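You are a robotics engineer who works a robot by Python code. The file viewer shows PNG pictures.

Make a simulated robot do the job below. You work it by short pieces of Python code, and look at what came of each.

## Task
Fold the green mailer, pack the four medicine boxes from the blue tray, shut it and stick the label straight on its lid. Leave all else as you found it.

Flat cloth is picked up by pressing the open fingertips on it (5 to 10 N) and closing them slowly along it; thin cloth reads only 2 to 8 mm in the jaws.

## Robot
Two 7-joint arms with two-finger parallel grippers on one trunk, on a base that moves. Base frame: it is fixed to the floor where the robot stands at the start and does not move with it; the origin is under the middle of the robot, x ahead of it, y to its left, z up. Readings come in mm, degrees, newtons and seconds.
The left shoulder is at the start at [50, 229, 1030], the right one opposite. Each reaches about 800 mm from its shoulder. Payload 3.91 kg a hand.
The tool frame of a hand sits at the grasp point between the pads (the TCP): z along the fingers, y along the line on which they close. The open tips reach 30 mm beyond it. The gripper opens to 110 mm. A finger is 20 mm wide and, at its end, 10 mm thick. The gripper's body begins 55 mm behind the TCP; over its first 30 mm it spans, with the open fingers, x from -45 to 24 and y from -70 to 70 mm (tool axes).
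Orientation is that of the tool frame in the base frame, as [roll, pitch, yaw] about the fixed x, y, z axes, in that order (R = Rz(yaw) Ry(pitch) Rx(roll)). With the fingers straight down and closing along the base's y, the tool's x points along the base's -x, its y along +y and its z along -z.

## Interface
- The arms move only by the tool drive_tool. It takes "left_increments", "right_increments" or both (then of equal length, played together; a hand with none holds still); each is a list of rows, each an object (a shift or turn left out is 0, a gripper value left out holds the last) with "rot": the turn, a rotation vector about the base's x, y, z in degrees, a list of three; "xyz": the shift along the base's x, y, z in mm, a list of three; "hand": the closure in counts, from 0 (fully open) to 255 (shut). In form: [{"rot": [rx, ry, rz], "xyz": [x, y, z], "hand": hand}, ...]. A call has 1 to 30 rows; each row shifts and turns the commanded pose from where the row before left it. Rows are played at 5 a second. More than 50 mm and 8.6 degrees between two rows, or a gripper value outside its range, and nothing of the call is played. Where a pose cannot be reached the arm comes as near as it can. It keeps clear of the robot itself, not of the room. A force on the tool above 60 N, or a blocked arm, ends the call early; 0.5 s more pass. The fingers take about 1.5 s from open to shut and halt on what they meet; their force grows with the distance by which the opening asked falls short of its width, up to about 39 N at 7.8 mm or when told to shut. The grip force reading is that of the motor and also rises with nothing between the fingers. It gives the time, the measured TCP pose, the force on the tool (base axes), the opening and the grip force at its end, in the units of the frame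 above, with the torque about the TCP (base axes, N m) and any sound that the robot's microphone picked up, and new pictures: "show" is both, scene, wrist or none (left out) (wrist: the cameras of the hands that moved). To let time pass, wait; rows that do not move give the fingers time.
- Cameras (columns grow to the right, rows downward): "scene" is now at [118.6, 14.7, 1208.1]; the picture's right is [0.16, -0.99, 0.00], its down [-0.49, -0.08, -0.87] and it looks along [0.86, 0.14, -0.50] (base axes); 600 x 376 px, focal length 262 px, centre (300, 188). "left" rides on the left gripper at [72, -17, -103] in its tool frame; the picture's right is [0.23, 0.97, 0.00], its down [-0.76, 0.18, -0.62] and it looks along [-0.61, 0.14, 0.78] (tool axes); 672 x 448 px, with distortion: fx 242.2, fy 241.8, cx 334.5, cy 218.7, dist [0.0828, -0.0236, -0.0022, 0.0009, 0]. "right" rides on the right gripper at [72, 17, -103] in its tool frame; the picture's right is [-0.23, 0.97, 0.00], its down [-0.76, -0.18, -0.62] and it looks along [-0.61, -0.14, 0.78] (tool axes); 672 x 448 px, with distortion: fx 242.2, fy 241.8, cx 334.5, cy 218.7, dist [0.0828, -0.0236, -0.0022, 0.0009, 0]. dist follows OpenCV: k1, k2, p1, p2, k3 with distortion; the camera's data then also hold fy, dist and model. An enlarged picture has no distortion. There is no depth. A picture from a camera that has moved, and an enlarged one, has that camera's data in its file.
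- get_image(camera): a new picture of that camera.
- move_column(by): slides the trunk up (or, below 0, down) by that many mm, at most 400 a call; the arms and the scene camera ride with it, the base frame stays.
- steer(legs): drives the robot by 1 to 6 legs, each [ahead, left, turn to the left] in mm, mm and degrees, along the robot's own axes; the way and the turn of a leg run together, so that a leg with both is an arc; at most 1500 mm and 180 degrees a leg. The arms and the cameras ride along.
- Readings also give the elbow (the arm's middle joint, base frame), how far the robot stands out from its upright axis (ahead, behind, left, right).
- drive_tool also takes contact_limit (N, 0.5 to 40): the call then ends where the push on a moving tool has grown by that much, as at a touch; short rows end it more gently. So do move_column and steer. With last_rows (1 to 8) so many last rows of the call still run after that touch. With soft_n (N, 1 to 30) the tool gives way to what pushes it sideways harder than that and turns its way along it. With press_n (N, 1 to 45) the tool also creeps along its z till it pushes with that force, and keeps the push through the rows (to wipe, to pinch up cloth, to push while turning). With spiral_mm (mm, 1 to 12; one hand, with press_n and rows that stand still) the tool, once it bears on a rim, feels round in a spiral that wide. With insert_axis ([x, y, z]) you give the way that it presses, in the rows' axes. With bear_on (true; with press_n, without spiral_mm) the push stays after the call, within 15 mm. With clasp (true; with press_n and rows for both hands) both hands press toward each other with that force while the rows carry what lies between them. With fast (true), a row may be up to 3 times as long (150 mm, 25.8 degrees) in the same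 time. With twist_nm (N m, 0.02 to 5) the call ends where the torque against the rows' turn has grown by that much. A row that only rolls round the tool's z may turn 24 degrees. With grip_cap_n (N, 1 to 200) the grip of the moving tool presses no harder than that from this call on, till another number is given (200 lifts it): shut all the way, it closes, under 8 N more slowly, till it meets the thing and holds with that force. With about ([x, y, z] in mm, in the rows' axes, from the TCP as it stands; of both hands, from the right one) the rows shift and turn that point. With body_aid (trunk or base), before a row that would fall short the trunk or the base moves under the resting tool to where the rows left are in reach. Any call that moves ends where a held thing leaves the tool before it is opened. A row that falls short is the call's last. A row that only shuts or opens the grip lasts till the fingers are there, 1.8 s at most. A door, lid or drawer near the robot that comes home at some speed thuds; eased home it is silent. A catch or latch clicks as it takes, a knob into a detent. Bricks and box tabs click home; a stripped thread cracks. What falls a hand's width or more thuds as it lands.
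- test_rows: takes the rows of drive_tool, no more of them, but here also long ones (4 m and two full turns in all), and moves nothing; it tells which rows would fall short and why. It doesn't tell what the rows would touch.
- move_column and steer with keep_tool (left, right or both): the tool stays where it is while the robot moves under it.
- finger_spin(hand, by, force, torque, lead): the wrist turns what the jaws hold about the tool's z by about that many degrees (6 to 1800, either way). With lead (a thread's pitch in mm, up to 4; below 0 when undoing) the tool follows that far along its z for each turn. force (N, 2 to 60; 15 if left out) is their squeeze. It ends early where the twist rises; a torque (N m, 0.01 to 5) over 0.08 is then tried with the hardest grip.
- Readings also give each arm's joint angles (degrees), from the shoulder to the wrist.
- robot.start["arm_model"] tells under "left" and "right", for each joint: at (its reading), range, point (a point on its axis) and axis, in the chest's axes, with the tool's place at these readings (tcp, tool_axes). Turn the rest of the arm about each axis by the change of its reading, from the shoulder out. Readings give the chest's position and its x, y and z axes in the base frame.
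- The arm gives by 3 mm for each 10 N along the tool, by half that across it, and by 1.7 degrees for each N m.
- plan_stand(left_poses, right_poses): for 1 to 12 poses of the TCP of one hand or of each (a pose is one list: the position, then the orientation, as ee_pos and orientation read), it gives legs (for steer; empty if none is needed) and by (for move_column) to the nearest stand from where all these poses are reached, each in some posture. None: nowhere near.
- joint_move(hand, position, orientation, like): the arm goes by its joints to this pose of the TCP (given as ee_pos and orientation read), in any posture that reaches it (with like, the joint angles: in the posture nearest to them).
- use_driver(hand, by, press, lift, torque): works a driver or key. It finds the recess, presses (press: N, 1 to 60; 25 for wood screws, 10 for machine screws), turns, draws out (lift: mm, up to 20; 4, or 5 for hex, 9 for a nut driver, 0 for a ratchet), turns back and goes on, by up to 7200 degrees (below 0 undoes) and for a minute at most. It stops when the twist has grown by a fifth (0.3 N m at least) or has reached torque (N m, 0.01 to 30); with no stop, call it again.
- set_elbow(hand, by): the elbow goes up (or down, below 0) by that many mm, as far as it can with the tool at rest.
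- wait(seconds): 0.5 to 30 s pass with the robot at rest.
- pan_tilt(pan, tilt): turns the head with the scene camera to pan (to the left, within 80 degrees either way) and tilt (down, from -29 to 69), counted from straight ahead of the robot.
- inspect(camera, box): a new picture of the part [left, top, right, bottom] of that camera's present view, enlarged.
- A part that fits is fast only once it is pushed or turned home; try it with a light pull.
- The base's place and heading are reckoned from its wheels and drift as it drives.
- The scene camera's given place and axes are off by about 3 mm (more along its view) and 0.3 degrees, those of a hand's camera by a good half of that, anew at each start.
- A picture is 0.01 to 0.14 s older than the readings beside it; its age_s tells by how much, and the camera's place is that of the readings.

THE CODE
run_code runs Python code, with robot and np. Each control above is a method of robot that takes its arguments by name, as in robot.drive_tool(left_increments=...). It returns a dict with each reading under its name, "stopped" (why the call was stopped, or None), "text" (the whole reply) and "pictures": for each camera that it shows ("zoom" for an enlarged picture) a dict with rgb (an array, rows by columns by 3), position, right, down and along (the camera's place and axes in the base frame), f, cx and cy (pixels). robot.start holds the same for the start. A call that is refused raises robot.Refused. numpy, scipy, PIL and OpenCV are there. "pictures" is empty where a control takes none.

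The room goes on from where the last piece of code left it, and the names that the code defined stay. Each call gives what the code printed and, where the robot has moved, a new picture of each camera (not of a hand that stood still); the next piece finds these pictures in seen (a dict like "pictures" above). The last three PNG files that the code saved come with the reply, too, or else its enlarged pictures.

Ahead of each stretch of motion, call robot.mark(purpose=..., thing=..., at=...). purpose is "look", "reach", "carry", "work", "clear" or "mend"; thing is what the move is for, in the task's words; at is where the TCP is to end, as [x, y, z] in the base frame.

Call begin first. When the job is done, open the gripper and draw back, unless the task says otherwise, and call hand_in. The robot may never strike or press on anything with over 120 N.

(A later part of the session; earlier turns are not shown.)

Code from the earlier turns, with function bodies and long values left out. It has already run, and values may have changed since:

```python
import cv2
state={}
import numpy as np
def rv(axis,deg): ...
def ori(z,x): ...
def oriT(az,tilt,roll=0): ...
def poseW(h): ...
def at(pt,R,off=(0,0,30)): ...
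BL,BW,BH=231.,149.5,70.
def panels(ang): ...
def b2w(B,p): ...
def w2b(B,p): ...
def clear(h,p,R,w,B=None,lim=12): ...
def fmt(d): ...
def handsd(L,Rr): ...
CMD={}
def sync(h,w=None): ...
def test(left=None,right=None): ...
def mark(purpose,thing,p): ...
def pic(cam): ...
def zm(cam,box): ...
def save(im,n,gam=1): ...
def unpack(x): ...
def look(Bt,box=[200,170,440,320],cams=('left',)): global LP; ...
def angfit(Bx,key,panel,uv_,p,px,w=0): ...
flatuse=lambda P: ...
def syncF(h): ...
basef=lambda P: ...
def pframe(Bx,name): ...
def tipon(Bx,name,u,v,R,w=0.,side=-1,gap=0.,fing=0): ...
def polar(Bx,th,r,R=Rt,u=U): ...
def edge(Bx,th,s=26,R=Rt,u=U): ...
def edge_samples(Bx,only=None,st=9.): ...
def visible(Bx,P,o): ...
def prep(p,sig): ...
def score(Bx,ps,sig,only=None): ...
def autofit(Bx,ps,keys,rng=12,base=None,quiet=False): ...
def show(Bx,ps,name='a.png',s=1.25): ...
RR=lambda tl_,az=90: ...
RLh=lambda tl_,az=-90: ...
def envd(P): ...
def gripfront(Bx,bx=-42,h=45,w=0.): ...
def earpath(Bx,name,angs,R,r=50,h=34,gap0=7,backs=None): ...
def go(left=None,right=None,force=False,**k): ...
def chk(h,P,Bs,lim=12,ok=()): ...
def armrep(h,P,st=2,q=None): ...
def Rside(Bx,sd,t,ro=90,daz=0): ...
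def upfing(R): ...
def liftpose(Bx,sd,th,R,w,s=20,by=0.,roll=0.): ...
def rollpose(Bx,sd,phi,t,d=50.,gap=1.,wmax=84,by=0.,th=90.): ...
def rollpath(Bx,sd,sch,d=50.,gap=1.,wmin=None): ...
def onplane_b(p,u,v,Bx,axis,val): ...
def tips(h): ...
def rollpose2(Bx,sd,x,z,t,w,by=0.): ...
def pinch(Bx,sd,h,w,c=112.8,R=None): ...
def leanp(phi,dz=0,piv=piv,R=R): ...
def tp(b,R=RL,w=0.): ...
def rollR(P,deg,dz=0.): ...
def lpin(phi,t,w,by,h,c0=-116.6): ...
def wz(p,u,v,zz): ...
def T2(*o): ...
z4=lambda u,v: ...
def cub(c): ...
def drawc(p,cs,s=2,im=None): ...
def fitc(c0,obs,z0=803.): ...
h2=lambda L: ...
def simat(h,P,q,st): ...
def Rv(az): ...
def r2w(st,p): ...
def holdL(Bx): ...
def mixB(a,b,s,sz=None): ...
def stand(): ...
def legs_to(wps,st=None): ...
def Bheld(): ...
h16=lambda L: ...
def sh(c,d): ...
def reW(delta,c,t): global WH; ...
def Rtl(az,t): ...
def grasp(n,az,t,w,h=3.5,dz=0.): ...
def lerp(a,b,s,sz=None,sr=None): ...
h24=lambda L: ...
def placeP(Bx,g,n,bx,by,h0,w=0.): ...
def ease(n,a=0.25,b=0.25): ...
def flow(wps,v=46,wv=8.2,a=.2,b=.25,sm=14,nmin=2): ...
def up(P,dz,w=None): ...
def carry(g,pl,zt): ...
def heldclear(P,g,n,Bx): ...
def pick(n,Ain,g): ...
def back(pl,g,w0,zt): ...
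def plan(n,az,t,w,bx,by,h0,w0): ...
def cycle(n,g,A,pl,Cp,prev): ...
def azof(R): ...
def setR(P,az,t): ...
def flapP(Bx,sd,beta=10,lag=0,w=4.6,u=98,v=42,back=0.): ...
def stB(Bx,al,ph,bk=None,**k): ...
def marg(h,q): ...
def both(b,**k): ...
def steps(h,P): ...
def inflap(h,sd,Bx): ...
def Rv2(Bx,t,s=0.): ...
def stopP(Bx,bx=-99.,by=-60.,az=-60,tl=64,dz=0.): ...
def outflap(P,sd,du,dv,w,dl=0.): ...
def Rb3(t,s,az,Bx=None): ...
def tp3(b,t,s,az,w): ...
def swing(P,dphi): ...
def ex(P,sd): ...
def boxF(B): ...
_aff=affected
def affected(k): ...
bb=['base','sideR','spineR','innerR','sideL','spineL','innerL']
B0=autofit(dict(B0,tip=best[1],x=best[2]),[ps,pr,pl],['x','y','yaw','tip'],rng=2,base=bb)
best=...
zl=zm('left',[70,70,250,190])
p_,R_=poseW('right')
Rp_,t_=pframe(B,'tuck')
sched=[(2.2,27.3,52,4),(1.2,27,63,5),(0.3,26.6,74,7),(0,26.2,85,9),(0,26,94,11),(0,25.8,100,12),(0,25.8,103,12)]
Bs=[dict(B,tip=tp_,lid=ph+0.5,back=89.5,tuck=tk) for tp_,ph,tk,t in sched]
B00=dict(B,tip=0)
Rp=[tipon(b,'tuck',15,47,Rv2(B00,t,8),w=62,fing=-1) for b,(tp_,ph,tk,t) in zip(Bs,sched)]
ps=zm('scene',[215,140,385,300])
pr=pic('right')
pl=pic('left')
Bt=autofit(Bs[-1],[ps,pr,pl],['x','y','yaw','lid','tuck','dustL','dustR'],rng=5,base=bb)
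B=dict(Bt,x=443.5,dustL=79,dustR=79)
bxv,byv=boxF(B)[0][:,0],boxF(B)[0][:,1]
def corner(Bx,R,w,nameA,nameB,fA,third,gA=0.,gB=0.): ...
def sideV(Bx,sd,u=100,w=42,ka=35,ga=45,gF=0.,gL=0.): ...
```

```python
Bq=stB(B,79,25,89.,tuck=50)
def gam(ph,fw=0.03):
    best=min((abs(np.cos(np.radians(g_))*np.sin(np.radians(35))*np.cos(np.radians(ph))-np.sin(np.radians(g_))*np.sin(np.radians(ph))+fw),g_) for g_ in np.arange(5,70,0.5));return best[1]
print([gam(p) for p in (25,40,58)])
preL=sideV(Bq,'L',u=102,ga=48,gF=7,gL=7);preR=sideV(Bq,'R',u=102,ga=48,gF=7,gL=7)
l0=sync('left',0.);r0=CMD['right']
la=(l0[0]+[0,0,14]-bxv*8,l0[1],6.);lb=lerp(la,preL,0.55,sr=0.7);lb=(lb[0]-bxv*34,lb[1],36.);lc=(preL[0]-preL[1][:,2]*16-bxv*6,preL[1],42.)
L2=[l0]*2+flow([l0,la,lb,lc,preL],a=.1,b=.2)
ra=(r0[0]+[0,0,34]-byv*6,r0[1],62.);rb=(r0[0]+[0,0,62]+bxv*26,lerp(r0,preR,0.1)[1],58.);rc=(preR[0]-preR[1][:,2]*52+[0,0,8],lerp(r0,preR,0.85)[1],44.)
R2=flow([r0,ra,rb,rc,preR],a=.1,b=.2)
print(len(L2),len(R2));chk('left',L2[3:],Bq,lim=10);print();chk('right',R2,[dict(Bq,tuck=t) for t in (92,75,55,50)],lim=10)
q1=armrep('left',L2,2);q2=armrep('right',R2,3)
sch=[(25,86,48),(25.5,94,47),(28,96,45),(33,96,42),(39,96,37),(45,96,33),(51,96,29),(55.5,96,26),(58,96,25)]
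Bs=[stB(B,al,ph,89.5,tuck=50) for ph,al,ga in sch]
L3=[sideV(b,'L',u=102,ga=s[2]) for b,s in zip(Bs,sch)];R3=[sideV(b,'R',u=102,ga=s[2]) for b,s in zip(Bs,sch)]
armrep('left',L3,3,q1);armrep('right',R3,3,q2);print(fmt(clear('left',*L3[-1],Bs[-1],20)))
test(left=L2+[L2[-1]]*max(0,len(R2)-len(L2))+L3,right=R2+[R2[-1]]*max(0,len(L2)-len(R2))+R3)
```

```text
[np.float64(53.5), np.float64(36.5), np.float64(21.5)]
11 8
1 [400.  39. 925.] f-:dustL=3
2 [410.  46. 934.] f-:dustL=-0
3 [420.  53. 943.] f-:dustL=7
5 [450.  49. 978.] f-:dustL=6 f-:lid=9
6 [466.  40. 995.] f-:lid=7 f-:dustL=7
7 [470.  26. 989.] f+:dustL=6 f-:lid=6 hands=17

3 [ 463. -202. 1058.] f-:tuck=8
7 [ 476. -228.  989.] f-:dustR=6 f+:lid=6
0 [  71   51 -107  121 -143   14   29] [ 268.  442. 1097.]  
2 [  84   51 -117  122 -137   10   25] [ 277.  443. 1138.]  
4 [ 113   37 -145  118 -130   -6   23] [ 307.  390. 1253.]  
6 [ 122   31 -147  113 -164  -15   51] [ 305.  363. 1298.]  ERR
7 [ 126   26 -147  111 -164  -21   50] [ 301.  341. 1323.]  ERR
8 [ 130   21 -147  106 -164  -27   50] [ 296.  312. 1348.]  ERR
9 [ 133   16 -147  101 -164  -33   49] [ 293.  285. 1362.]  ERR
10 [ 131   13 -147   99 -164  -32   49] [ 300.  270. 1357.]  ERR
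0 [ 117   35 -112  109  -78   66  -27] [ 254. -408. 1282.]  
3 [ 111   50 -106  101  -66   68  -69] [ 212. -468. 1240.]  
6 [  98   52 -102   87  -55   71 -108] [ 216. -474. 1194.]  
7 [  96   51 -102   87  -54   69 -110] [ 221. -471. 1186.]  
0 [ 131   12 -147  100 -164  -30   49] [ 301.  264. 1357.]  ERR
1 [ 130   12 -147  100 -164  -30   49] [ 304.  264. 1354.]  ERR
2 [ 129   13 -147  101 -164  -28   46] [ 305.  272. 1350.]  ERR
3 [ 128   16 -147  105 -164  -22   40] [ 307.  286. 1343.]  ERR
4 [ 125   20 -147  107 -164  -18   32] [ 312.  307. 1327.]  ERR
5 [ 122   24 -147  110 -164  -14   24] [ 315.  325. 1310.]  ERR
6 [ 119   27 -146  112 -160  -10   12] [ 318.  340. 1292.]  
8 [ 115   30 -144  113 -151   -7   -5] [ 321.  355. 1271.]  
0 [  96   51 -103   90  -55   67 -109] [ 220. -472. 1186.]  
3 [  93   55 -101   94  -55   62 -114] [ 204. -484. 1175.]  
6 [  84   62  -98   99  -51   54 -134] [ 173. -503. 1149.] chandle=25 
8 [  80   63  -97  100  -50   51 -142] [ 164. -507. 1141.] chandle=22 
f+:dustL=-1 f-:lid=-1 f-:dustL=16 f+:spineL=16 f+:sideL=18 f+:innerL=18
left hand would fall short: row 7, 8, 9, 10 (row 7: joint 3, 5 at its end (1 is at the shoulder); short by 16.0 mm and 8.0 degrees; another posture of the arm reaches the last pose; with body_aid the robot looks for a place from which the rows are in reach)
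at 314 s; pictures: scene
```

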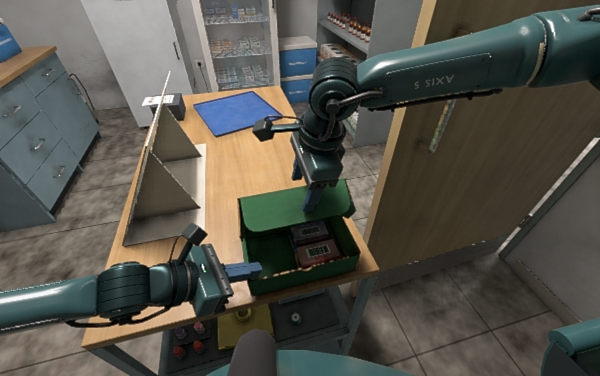

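```python
def tq(b,R,w): return (at(b2w(B,b),R),R,w)
yw=B['yaw']-270
la=(l0[0]+[0,0,13]-bxv*5,oriT(yw-76,52),4.)
lb=tq([-124,-56,112],oriT(yw-76,34),22.)
lm=tq([-140,-22,140],lerp(lb,preL,0.5)[1],40.)
lc=(preL[0]-preL[1][:,2]*10-bxv*12,lerp(lb,preL,0.92)[1],42.)
L2=[l0]*2+flow([l0,la,lb,lm,lc,preL],a=.1,b=.2)
print(len(L2));chk('left',L2[3:],Bq,lim=10);q1=armrep('left',L2,2)
sch=[(25,86,48),(25.5,94,47),(28,96,45),(33,96,42),(39,96,37),(45,96,32),(51,96,27),(55.5,96,24),(58,96,22)]
Bs=[stB(B,al,ph,89.5,tuck=50) for ph,al,ga in sch]
L3=[sideV(b,'L',u=102,ga=s[2]) for b,s in zip(Bs,sch)];R3=[sideV(b,'R',u=102,ga=s[2]) for b,s in zip(Bs,sch)]
armrep('left',L3,3,q1)
n=max(len(L2),len(R2));Lf=L2+[L2[-1]]*(n-len(L2))+L3;Rf=R2+[R2[-1]]*(n-len(R2))+R3
print([round(handsd(a,b)) for a,b in zip(Lf,Rf)]);test(left=Lf,right=Rf)
```

```text
13
2 [388.  41. 945.] f-:dustL=8
3 [399.  46. 954.] f-:dustL=7
6 [441.  50. 981.] f-:dustL=9
7 [460.  46. 991.] f-:dustL=8 f-:lid=9
8 [469.  35. 993.] f-:lid=8 f-:dustL=9
9 [470.  26. 989.] f+:dustL=6 f-:lid=6 hands=17
0 [  71   51 -107  121 -143   14   29] [ 268.  442. 1097.]  
2 [  80   49 -113  123 -138   17   29] [ 281.  437. 1126.]  
4 [ 105   42 -126  125 -110   25   21] [ 304.  408. 1222.]  
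6 [ 112   41 -128  121  -84   28  -15] [ 298.  406. 1249.]  
8 [ 109   44 -121  114  -70   36  -46] [ 295.  415. 1237.]  
10 [ 105   41 -113  103  -61   46  -70] [ 308.  400. 1226.]  
12 [ 102   36 -111   98  -60   48  -79] [ 322.  380. 1219.]  
0 [ 103   35 -111   99  -61   46  -77] [ 325.  375. 1220.]  
3 [ 101   38 -112  105  -66   39  -78] [ 320.  387. 1211.]  
6 [  92   44 -111  110  -70   28  -93] [ 305.  413. 1173.]  
8 [  89   45 -110  111  -71   25 -101] [ 301.  419. 1158.]  
[141, 179, 196, 200, 211, 226, 211, 203, 201, 196, 193, 183, 174, 154, 145, 142, 142, 143, 143, 143, 143, 143]
every row is in reach
at 314 s; pictures: scene
```

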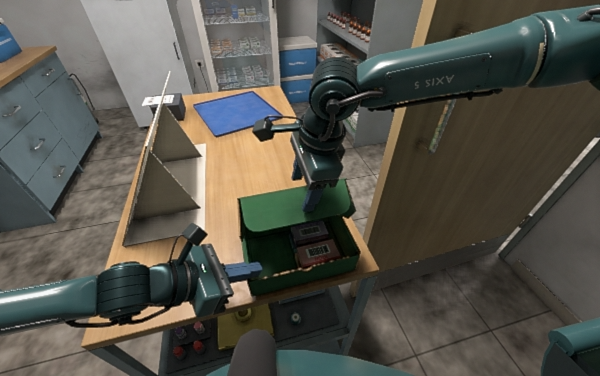

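```python
lb=tq([-129,-62,112],oriT(yw-76,34),22.);lm=tq([-146,-24,140],lerp(lb,preL,0.5)[1],40.)
L2=[l0]*2+flow([l0,la,lb,lm,lc,preL],a=.1,b=.2)
rb=(r0[0]+[0,0,66]+bxv*26,lerp(r0,preR,0.1)[1],58.);rc=(preR[0]-preR[1][:,2]*52+[0,0,12],lerp(r0,preR,0.85)[1],44.)
R2=flow([r0,ra,rb,rc,preR],v=32,wv=6,a=.2,b=.2)
chk('left',L2[3:-1],Bq,lim=8);chk('right',R2[:-1],[dict(Bq,tuck=t) for t in (96,85,70,55,50)],lim=7)
mark('mend','dust flaps of the lid',preR)
r=go(left=L2,right=R2)
ps=zm('scene',[215,140,385,300]);pr=pic('right');pl=pic('left')
Bt=autofit(Bq,[ps,pr,pl],['x','y','yaw','back','lid','tuck','dustL','dustR'],rng=5,base=bb)
show(Bt,[pl,pr],'a.png',1.4);show(Bt,[ps],'b.png',1.7)
```

```text
8 [469.  36. 993.] f-:lid=8
0 [ 444. -122. 1024.] f-:tuck=4
t 316.9 
  left [468.4  27.1 984.8] err [-1.6  0.6 -4.2] 0.4deg F [-0.4  0.1  0.9] w 41.3 g 0.0 q [  98   38 -106   99  -65   50  -77] el [ 324  384 1206]
  right [ 476.9 -226.7  990.5] err [0.7 1.  1.5] 0.4deg F [-0.8  0.2 -0.1] w 42.4 g 0.1 q [  94   51 -100   87  -56   70 -109] el [ 221 -472 1187]
  > stops so far: 2
{'x': 444.3, 'y': -97.2, 'z': 802.5, 'yaw': 269.3, 'front': 85.0, 'back': 91.7, 'frontR': 90, 'frontL': 90, 'lid': 23.0, 'backR': 90, 'backL': 90, 'tuck': 48.8, 'sideR': 90, 'rollR': 180, 'sideL': 90, 'dustL': 84.0, 'rollL': 180, 'dustR': 79.0, 'tip': 0}
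at 317 s; pictures: scene, right, left, a.png, b.png
```

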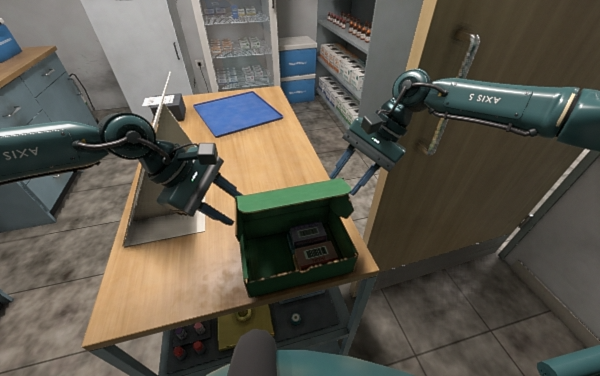

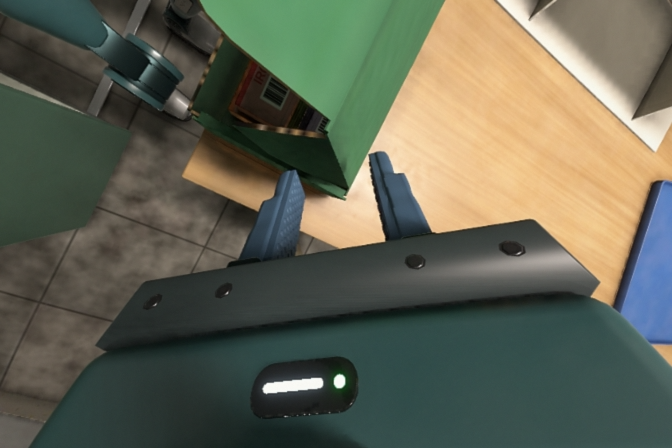

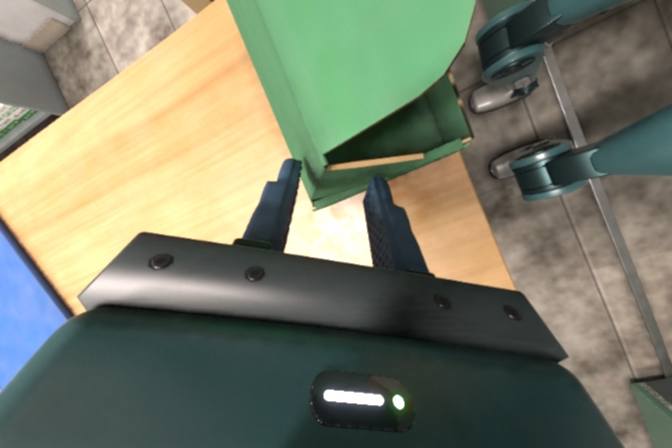

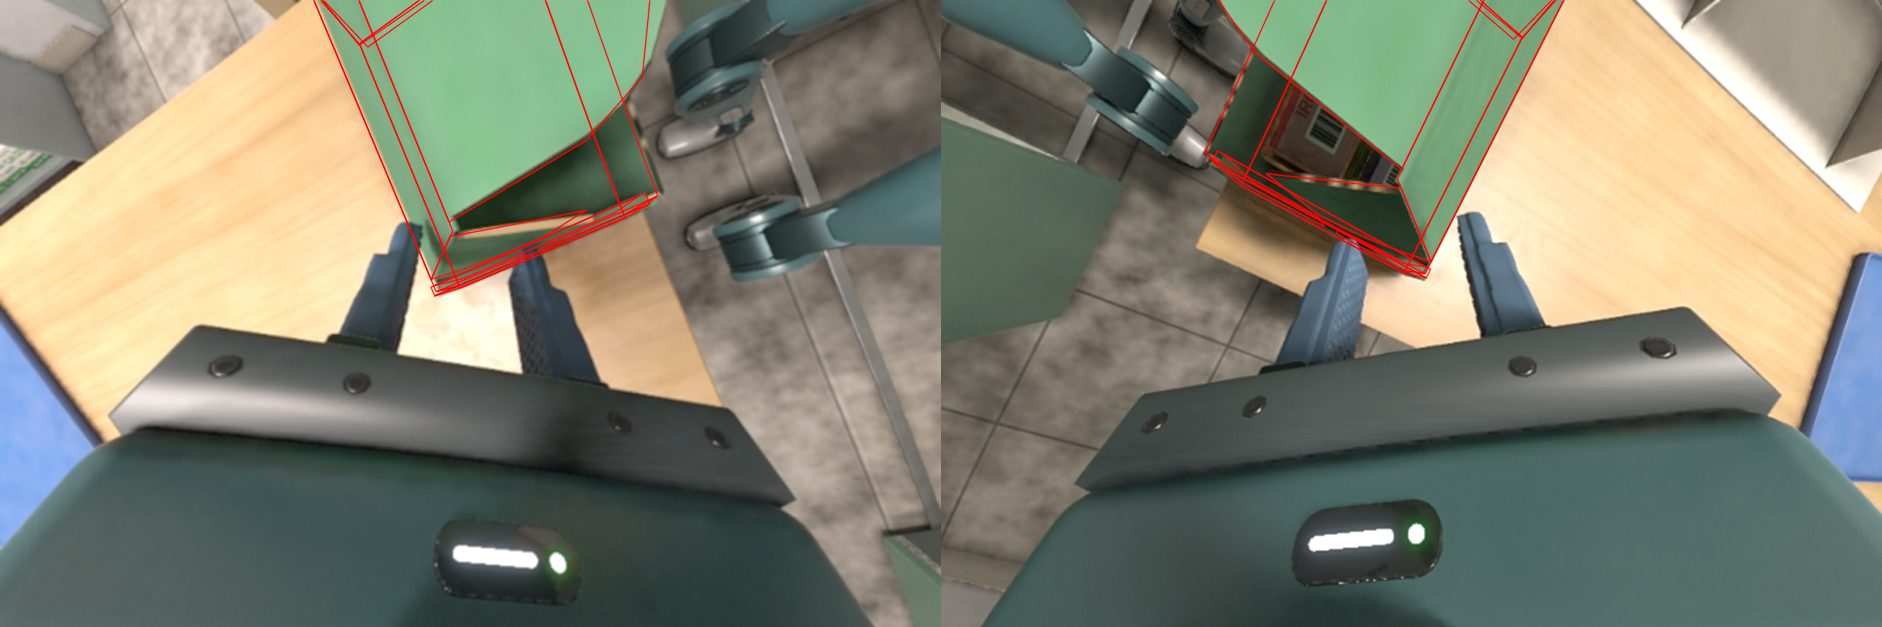

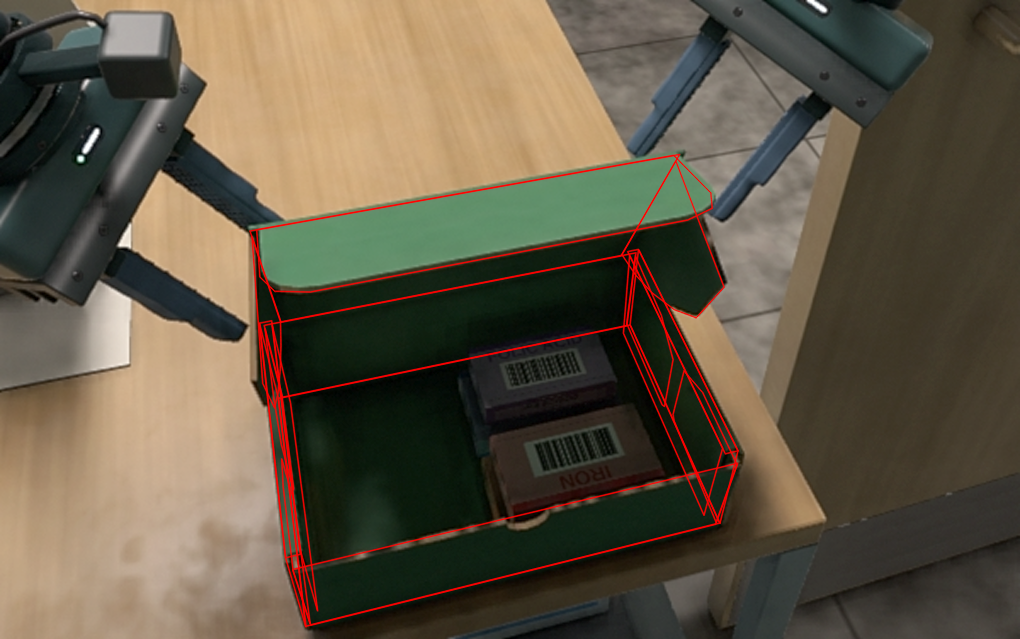

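```python
B=dict(Bt,back=90.,lid=24.8);bxv,byv=boxF(B)[0][:,0],boxF(B)[0][:,1]
sch=[(24,80,48),(25,89,47),(27,96,46)]
Bs=[stB(B,al,ph,90,tuck=49) for ph,al,ga in sch]
L3=[sideV(b,'L',u=102,ga=s[2]) for b,s in zip(Bs,sch)];R3=[sideV(b,'R',u=102,ga=s[2]) for b,s in zip(Bs,sch)]
L3=[(p+[0,0,2],R,w) for p,R,w in L3]
mark('work','dust flaps of the lid',R3[-1])
r=go(left=L3,right=R3)
ps=zm('scene',[215,140,385,300]);pr=pic('right');pl=pic('left')
Bt=autofit(Bs[-1],[ps,pr,pl],['x','y','yaw','lid','tuck','dustL','dustR'],rng=5,base=bb)
show(Bt,[pl,pr],'a.png',1.4);show(Bt,[ps],'b.png',1.7)
```

```text
t 317.9 
  left [464.9  17.  981.9] err [ 0.4  2.5 -3.7] 0.8deg F [-0.2  2.6  0.1] w 41.6 g 0.2 q [  97   37 -105   99  -65   50  -79] el [ 327  380 1200]
  right [ 463.2 -209.3  985.4] err [1.6 0.1 1.8] 0.3deg F [ 0.  -2.2  0.1] w 42.8 g 0.7 q [  94   53 -102   93  -56   64 -106] el [ 215 -476 1183]
  > stops so far: 2
{'x': 442.0, 'y': -97.8, 'z': 802.5, 'yaw': 269.1, 'front': 85.0, 'back': 90, 'frontR': 90, 'frontL': 90, 'lid': 26.5, 'backR': 90, 'backL': 90, 'tuck': 50.8, 'sideR': 90, 'rollR': 180, 'sideL': 90, 'dustL': 92.8, 'rollL': 180, 'dustR': 97.7, 'tip': 0}
at 318 s; pictures: scene, right, left, a.png, b.png
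```

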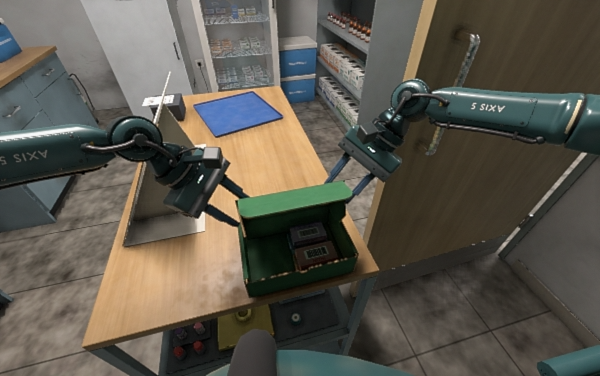

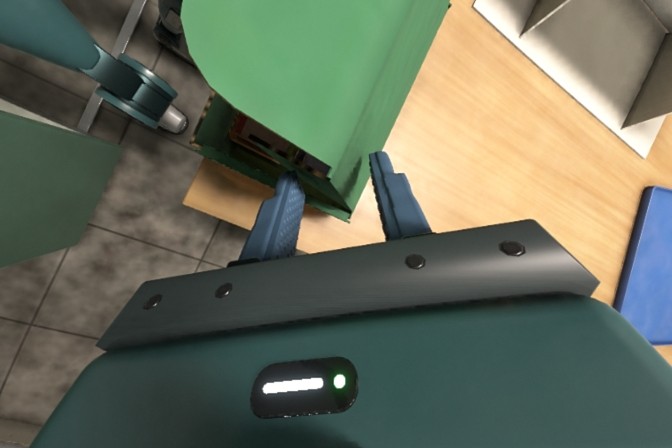

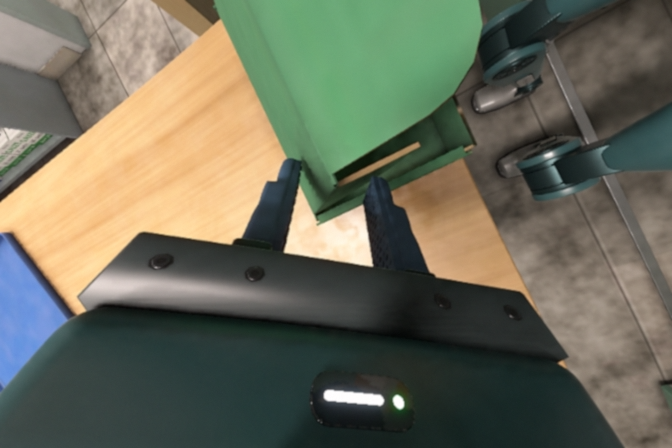

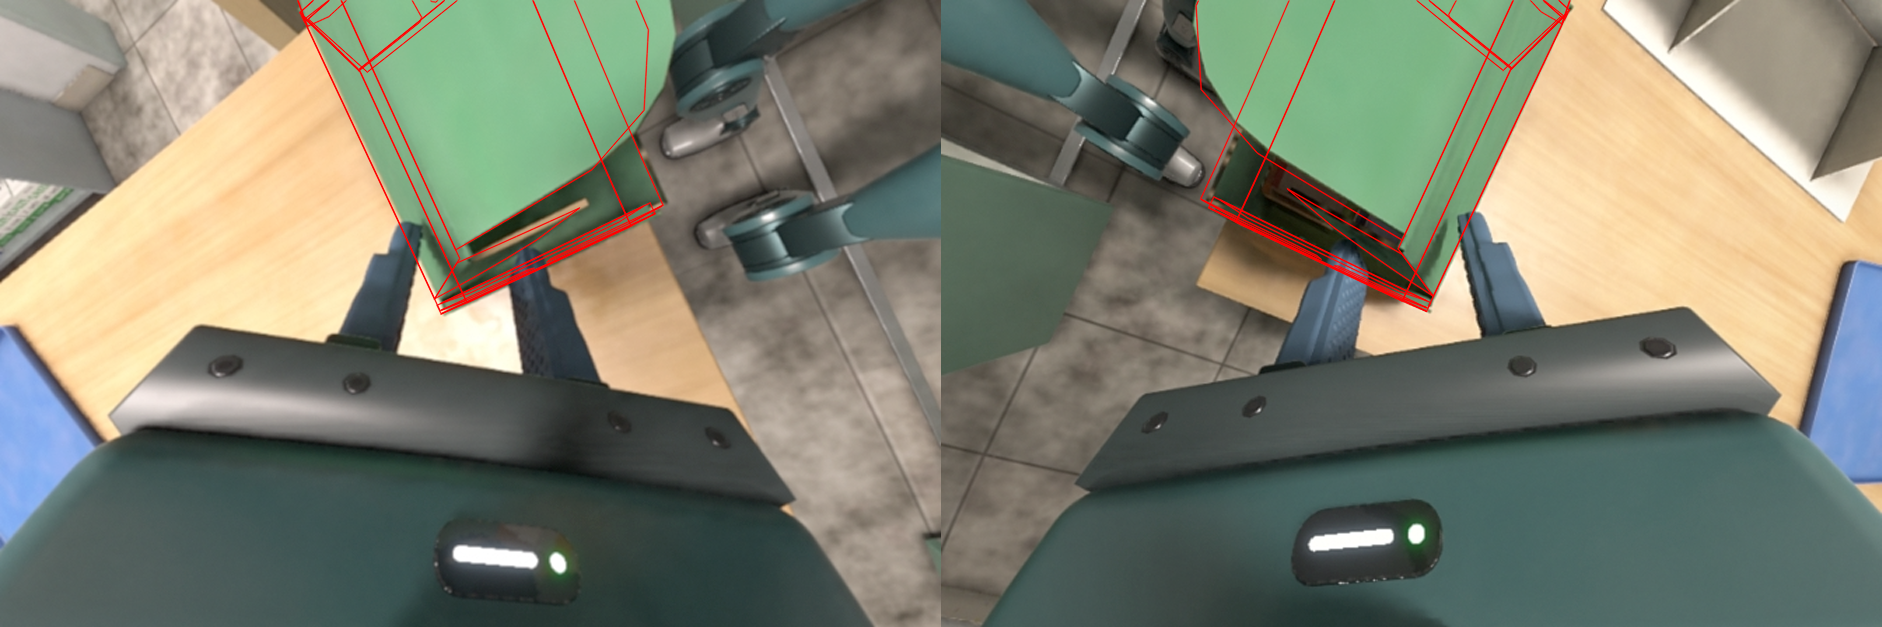

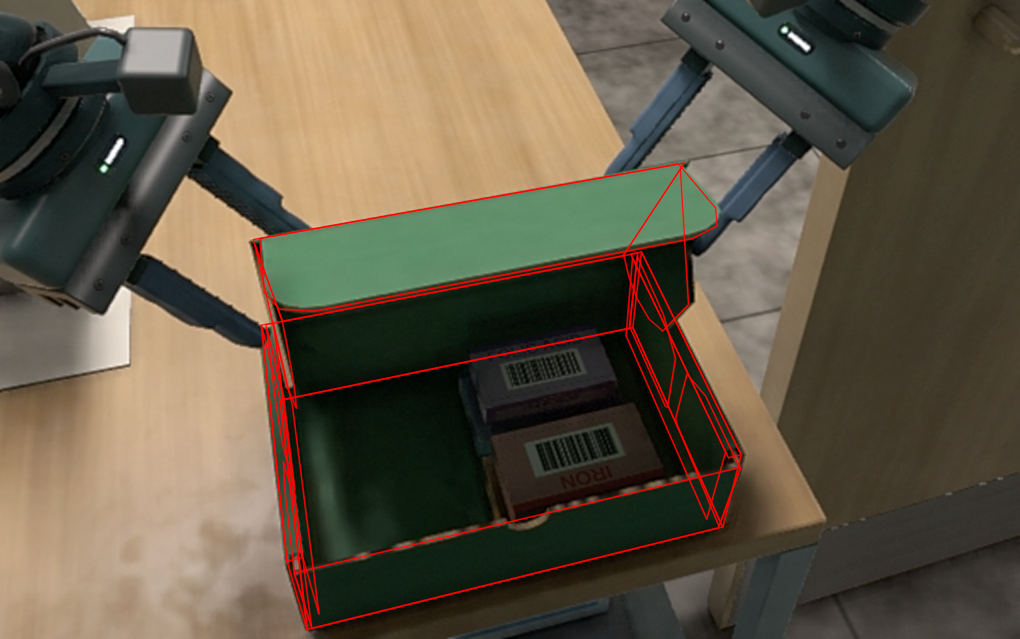

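```python
B=dict(B,x=443.3,y=-97.5,yaw=269.2)
sch=[(30,96,44),(35,96,40),(41,96,35.5),(47,95,30.5),(52.5,94,26),(56,93,23.5),(58,92,22)]
Bs=[stB(B,al,ph,90,tuck=50) for ph,al,ga in sch]
L3=[sideV(b,'L',u=102,ga=s[2]) for b,s in zip(Bs,sch)];R3=[sideV(b,'R',u=102,ga=s[2]) for b,s in zip(Bs,sch)]
L3=[(p+[0,-1,2],R,w) for p,R,w in L3]
mark('work','lid of the mailer',R3[-1])
r=go(left=L3,right=R3)
ps=zm('scene',[215,160,385,300]);pr=pic('right');pl=pic('left')
Bt=autofit(Bs[-1],[ps,pr,pl],['x','y','yaw','lid','tuck','back'],rng=5,base=bb)
show(Bt,[pl,pr],'a.png',1.4);show(Bt,[ps],'b.png',1.7)
```

```text
t 319.9 
  left [424.2  20.2 934.2] err [-0.7  1.  -3.3] 0.7deg F [0.3 1.1 3.2] w 41.7 g 1.4 q [  83   47 -103  110  -72   30 -105] el [ 292  425 1144]
  right [ 421.4 -213.8  935.9] err [-0.2  0.8  0.4] 0.4deg F [-0.6 -2.4  0.9] w 42.0 g 0.7 q [  78   63  -95  100  -49   51 -141] el [ 164 -508 1134]
  > stops so far: 2
{'x': 439.8, 'y': -97.8, 'z': 802.5, 'yaw': 271.1, 'front': 85.0, 'back': 90.8, 'frontR': 90, 'frontL': 90, 'lid': 56.3, 'backR': 90, 'backL': 90, 'tuck': 50.7, 'sideR': 90, 'rollR': 180, 'sideL': 90, 'dustL': 92, 'rollL': 180, 'dustR': 92, 'tip': 0}
at 320 s; pictures: scene, right, left, a.png, b.png
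```

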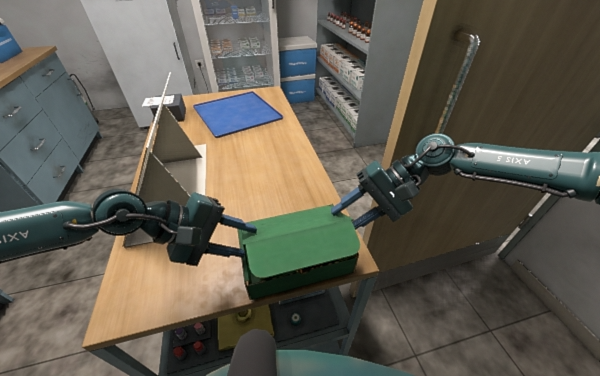

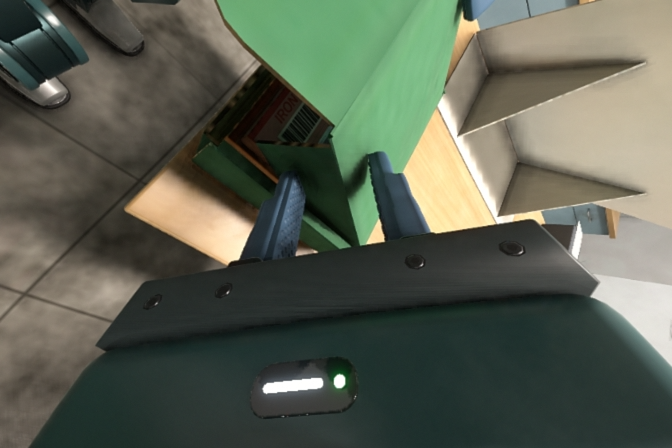

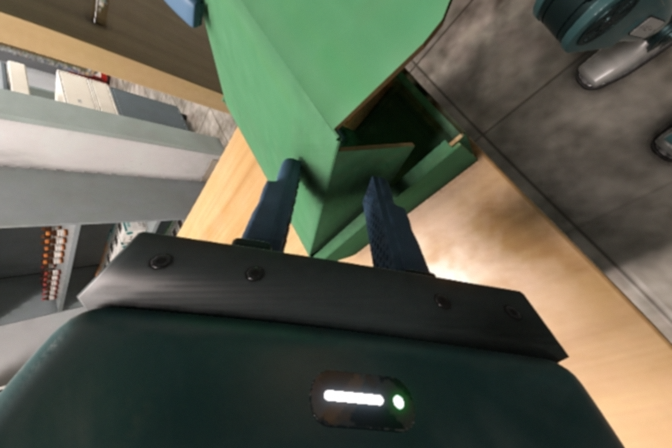

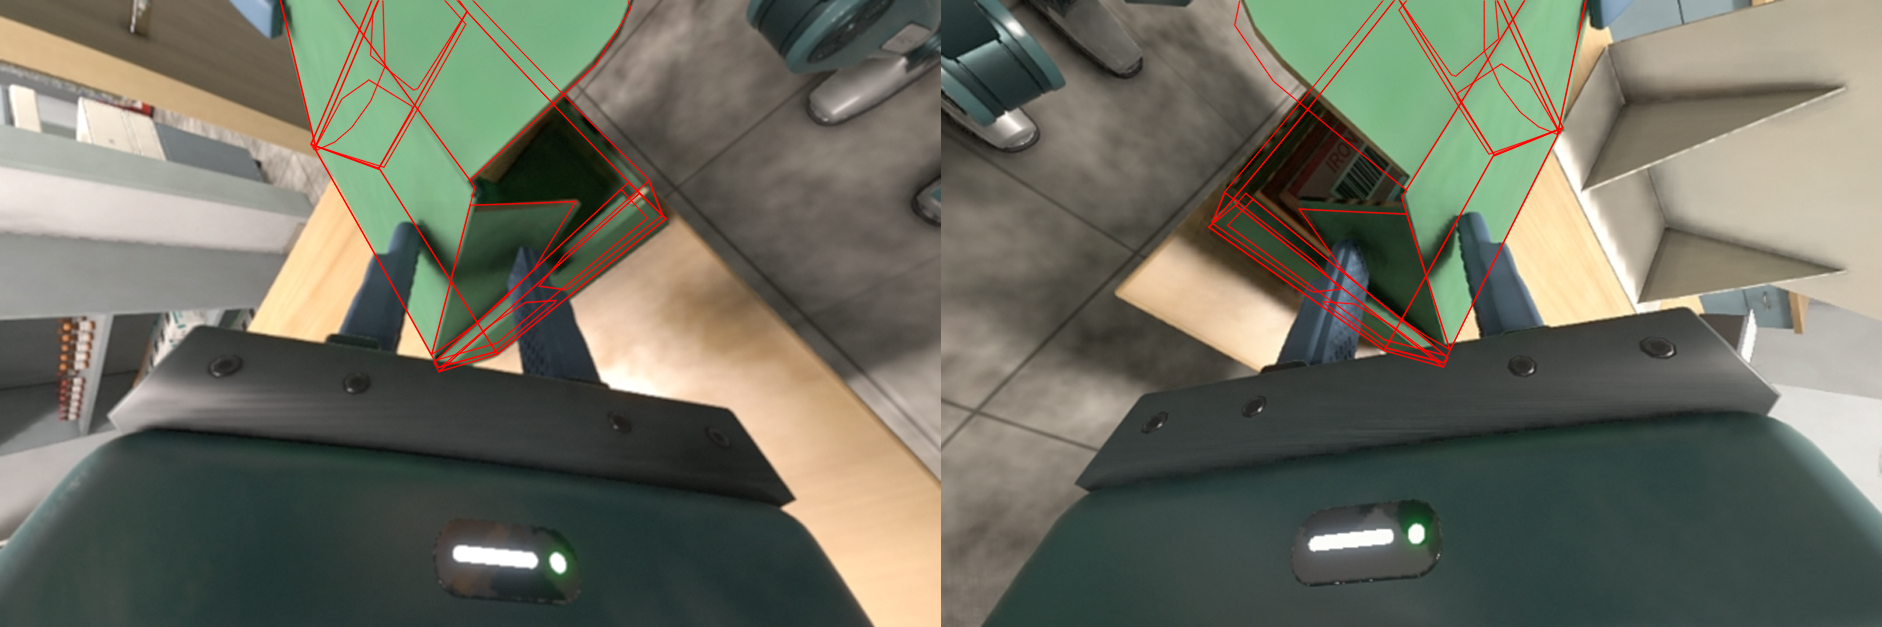

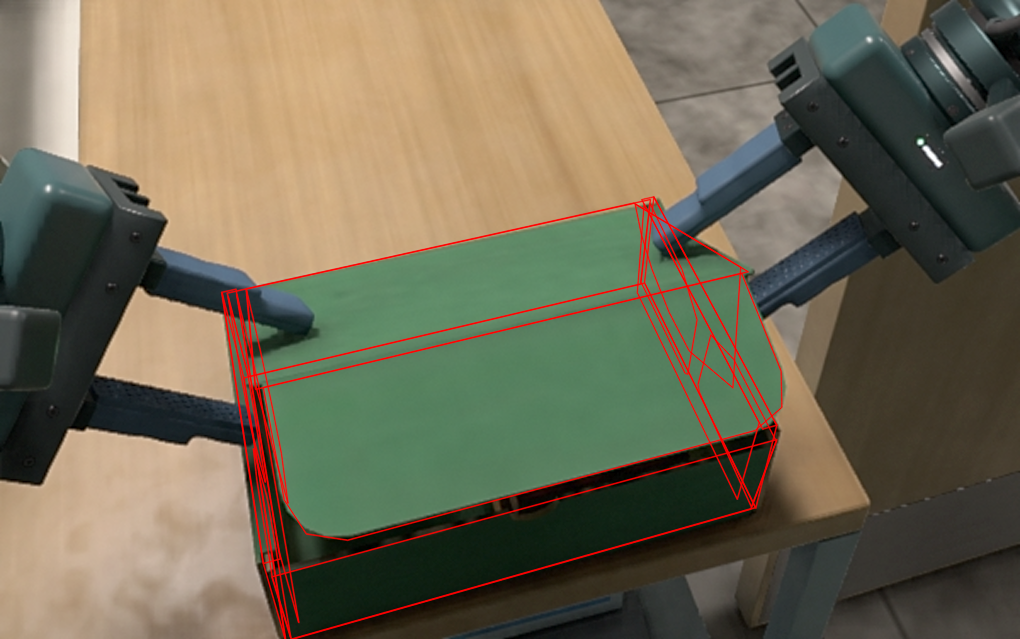

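```python
import inspect as _ins
import types
names=[k for k,v in globals().items() if isinstance(v,types.FunctionType)]
B=dict(Bt)
ps=pic('scene'); pl=pic('left'); pr=pic('right')
show(B,[ps],'a.png',2)
show(B,[pl,pr],'b.png',1.4)
print(poseW('left')); print(poseW('right'))
print(CMD)
print(stand())
print(state.keys())
```

```text
(array([424.2,  20.2, 934.2]), array([[-0.9, -0.4,  0. ],
       [-0.3,  0.6, -0.8],
       [ 0.3, -0.7, -0.7]]))
(array([ 421.4, -213.8,  935.9]), array([[-0.9,  0.4,  0.1],
       [ 0.3,  0.6,  0.8],
       [ 0.3,  0.7, -0.6]]))
{'left': (array([424.9,  19.2, 937.5]), array([[-0.9, -0.4,  0. ],
       [-0.3,  0.6, -0.8],
       [ 0.3, -0.7, -0.6]]), 42), 'right': (array([ 421.6, -214.6,  935.5]), array([[-0.9,  0.4,  0. ],
       [ 0.3,  0.6,  0.8],
       [ 0.3,  0.7, -0.6]]), 42)}
(np.float64(-8.695611225848474), np.float64(1.2941664956138632), np.float64(-3.6708123851770527), np.float64(1172.6))
dict_keys(['stopped', 'time_s', 'left_ee_pos', 'left_orientation', 'left_wrist_force', 'left_ft_torque', 'left_opening', 'left_gripper_force', 'left_joint angles', 'left_elbow', 'right_ee_pos', 'right_orientation', 'right_wrist_force', 'right_ft_torque', 'right_opening', 'right_gripper_force', 'right_joint angles', 'right_elbow', "left joints allow a turn about the tool's z of", 'trunk travel left (down, up)', 'robot x, y, heading', 'stands out', 'chest position', 'chest axes', 'head pan, tilt', 'stops so far', 'stopped in leg 1', "right joints allow a turn about the tool's z of", 'stopped in row 4 (right hand)', 'left_mean force', 'right_mean force', 'right_still pressing with', 'right hand out of reach, approached as far as the arm can', 'left_still pressing with', 'stopped in row 7 (right hand)', 'heard', 'stopped in row 6 (right hand)', 'stopped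 in row 11 (left hand)', 'stopped in row 6 (left hand)'])
at 320 s; pictures: a.png, b.png
```

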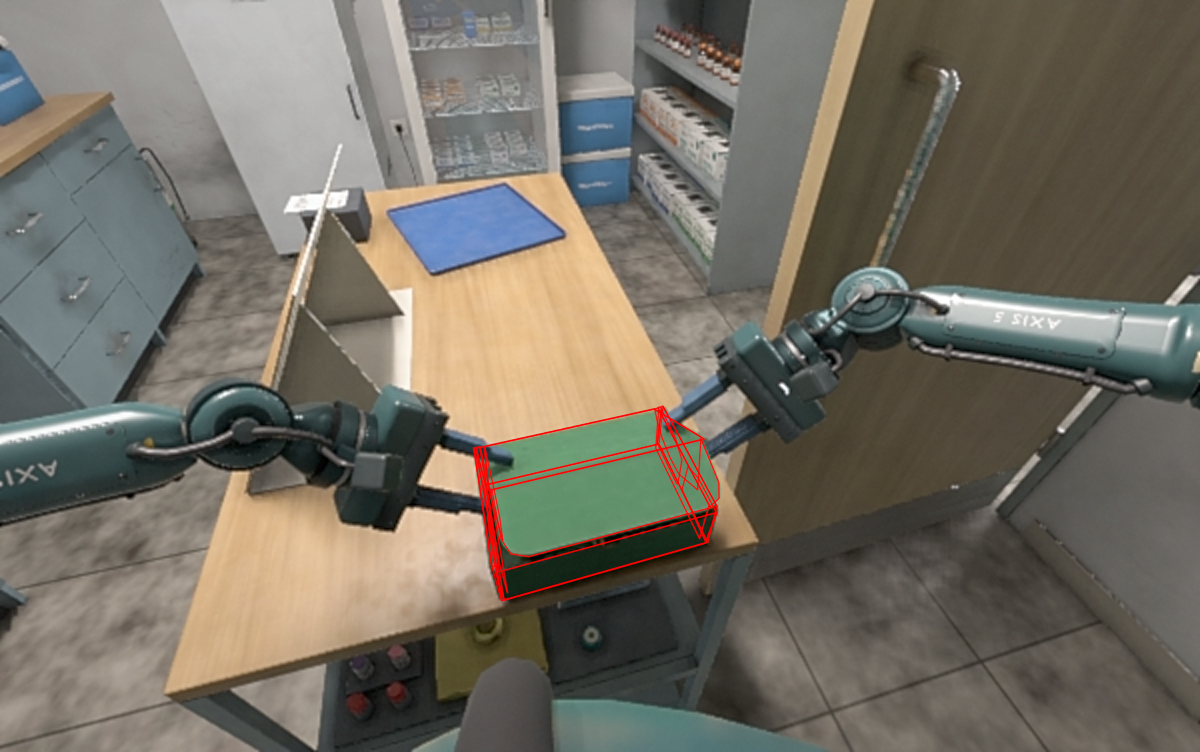

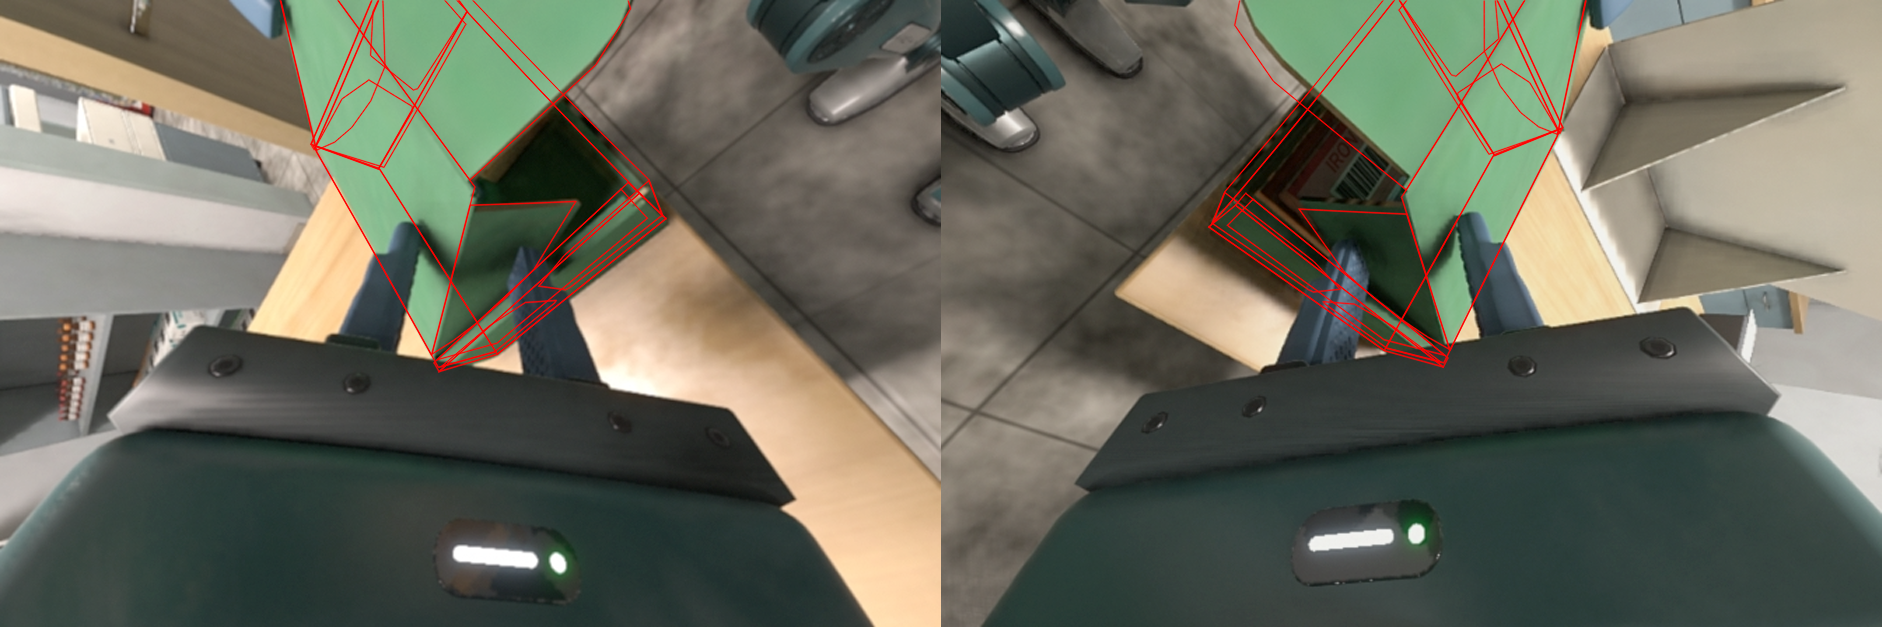

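```python
B=dict(Bt,x=440.5)
Rb,tb=boxF(B)
def vpose(b,R,w,v,bx=0.,gap=0.):
    "front finger's contact corner on the tuck's outer face at depth v"
    Rp,t=pframe(b,'tuck');n=-Rp[:,2]
    C=np.array([[x,-y,29.3] for x in (-8.5,8.5) for y in (w/2+0.5,w/2+8.5)])@R.T
    c=R@np.array([0,-(w/2+0.5),29.3])
    return n,Rp,t,C,c
Rp,t=pframe(B,'tuck');print(Rp.round(2),w2b(B,t));Rp,t=pframe(B,'lid');print(Rp.round(2),w2b(B,t))
for k,v in panels(B).items():
    if k in('tuck','front','dustR','lid'): print(k,np.round(v[1],1).tolist())
for h in('left','right'): print(h,tips(h), state[h+'_wrist_force'],state[h+'_opening'])
```

```text
[[ 0.  -0.9  0.3]
 [-1.  -0.   0. ]
 [ 0.  -0.3 -0.9]] [ -0.  -46.8 148.8]
[[ 0.  -0.8 -0.5]
 [-1.  -0.  -0. ]
 [ 0.   0.5 -0.8]] [-0.  73.7 71. ]
front [[-113.0, 0.0], [113.0, 0.0], [113.0, 69.5], [-113.0, 69.5]]
lid [[-103.5, 0.0], [103.5, 0.0], [103.5, 143.5], [-103.5, 143.5]]
tuck [[-100.5, 0.0], [100.5, 0.0], [100.5, 44.0], [95.0, 58.0], [81.0, 64.0], [-81.0, 64.0], [-95.0, 58.0], [-100.5, 44.0]]
dustR [[-2, 0], [-136, 0], [-114, 63], [-62, 63], [-38, 50], [-18, 32], [-7, 16]]
left [array([-107.9,  -22.1,   97.6]), array([-83.4,  -4.8, 126.6])] [-0.6, 1.0, 3.2] 41.7
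right [array([ 81.1,  -9.7, 128.7]), array([104.4, -28.8,  99.4])] [1.3, -2.1, 0.9] 42.0
at 320 s; pictures: none, as the robot has not moved
```

```python
def vpose(b,R,w,v,bx=0.,gap=0.):
    Rp,t=pframe(b,'tuck');n=-Rp[:,2]
    C=np.array([[x,-y,29.3] for x in (-8.5,8.5) for y in (w/2+0.5,w/2+8.5)])@R.T
    c=R@np.array([0,-(w/2+0.5),29.3])
    M=np.array([n,Rp[:,1],Rp[:,0]]);r_=[n@t+2.5+gap-(C@n).min(),Rp[:,1]@(t-c)+v,Rp[:,0]@(t-c)+bx]
    return (np.linalg.solve(M,r_),R,w)
def lidgap(b,P):
    Rp,t=pframe(b,'lid');n=-Rp[:,2];w=P[2]
    C=np.array([[x,y,29.3] for x in (-8.5,8.5) for y in (w/2+0.5,w/2+8.5)])@P[1].T+P[0]
    i=np.argmin(C@n);return round((C[i]-t)@n-2.5,1),round((C[i]-t)@Rp[:,1],1)
PH=57.2
R1=Rv2(B,22,8)
for ta,v,w in [(51,44,66),(60,44,66),(70,44,66),(80,44,66),(90,44,64),(97,44,61),(104,44,57)]:
    b=stB(B,92,PH,tuck=ta);P=vpose(b,R1,w,v,0,-1.5)
    print(ta,P[0].round(1),lidgap(b,P),fmt(clear('right',*P,b,10)),round(handsd(CMD['left'],P)))
b0=stB(B,92,PH,tuck=51)
A0=CMD['right']
A1=(A0[0]-A0[1][:,2]*28+np.array([0,0,6]),A0[1],46)
A3=vpose(b0,R1,66,44,4,14)
A2=lerp(A1,A3,0.45);A2=(np.array([412,-185,1000.]),A2[1],58)
A4=vpose(b0,R1,66,44,0,3)
Pa=flow([A0,A1,A2,A3,A4],a=.2,b=.1,sm=10)
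print(len(Pa))
chk('right',Pa,b0,12);q=armrep('right',Pa,1)
```

```text
51 [ 371.2 -103.2  979.5] (np.float64(19.1), np.float64(133.7)) f-:tuck=-1 50
60 [ 373.8 -103.2  972.5] (np.float64(14.6), np.float64(127.8)) f-:tuck=-1 47
70 [ 377.5 -103.1  965.8] (np.float64(11.0), np.float64(121.0)) f-:tuck=-1 45
80 [ 382.5 -103.   959.8] (np.float64(8.6), np.float64(113.6)) f-:tuck=-1 f+:lid=8 44
90 [ 387.5 -102.9  954.4] (np.float64(5.9), np.float64(107.0)) f-:tuck=-1 f+:lid=6 44
97 [ 390.7 -102.9  950.9] (np.float64(3.6), np.float64(103.3)) f-:tuck=-1 f+:lid=3 45
104 [ 393.8 -102.8  947.9] (np.float64(1.1), np.float64(100.2)) f-:tuck=-1 f+:lid=1 46
10
0 [ 421. -225.  948.] f-:dustR=8 f+:lid=9
1 [ 419. -227.  967.] f-:dustR=10
2 [ 417. -213.  978.] f-:dustR=-0 f-:lid=3 f-:tuck=6
3 [ 414. -199.  989.] f-:lid=-1 f-:dustR=-1 f-:tuck=-1
4 [ 411. -185.  998.] f-:tuck=-1 f-:lid=-0 f-:dustR=12
5 [ 402. -168.  999.] f-:tuck=1 f-:lid=4
6 [ 392. -151.  997.] f-:tuck=5
7 [ 382. -134.  996.] f-:tuck=8
8 [ 372. -116.  995.] f-:tuck=11
9 [ 370. -103.  984.] f-:tuck=3
0 [  79   65  -94  100  -48   54 -141] [ 156. -511. 1142.] chandle=19 
1 [  83   67  -95  105  -52   52 -132] [ 147. -516. 1154.] chandle=16 
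2 [  88   67  -98  111  -61   48 -115] [ 146. -517. 1164.] chandle=15 
3 [  93   67 -101  116  -71   46  -96] [ 150. -515. 1175.] chandle=17 
4 [  97   64 -103  121  -82   46  -77] [ 160. -511. 1187.] chandle=20 
5 [ 100   61 -105  125  -93   48  -56] [ 174. -503. 1196.] chandle=25 
6 [ 102   57 -106  129 -102   53  -37] [ 195. -490. 1205.] chandle=32 
7 [ 103   51 -106  131 -107   59  -21] [ 220. -470. 1213.]  
8 [ 103   43 -105  132 -109   66   -6] [ 247. -444. 1222.]  
9 [ 102   38 -106  131 -111   69    1] [ 265. -423. 1221.]
at 320 s; pictures: none, as the robot has not moved
```

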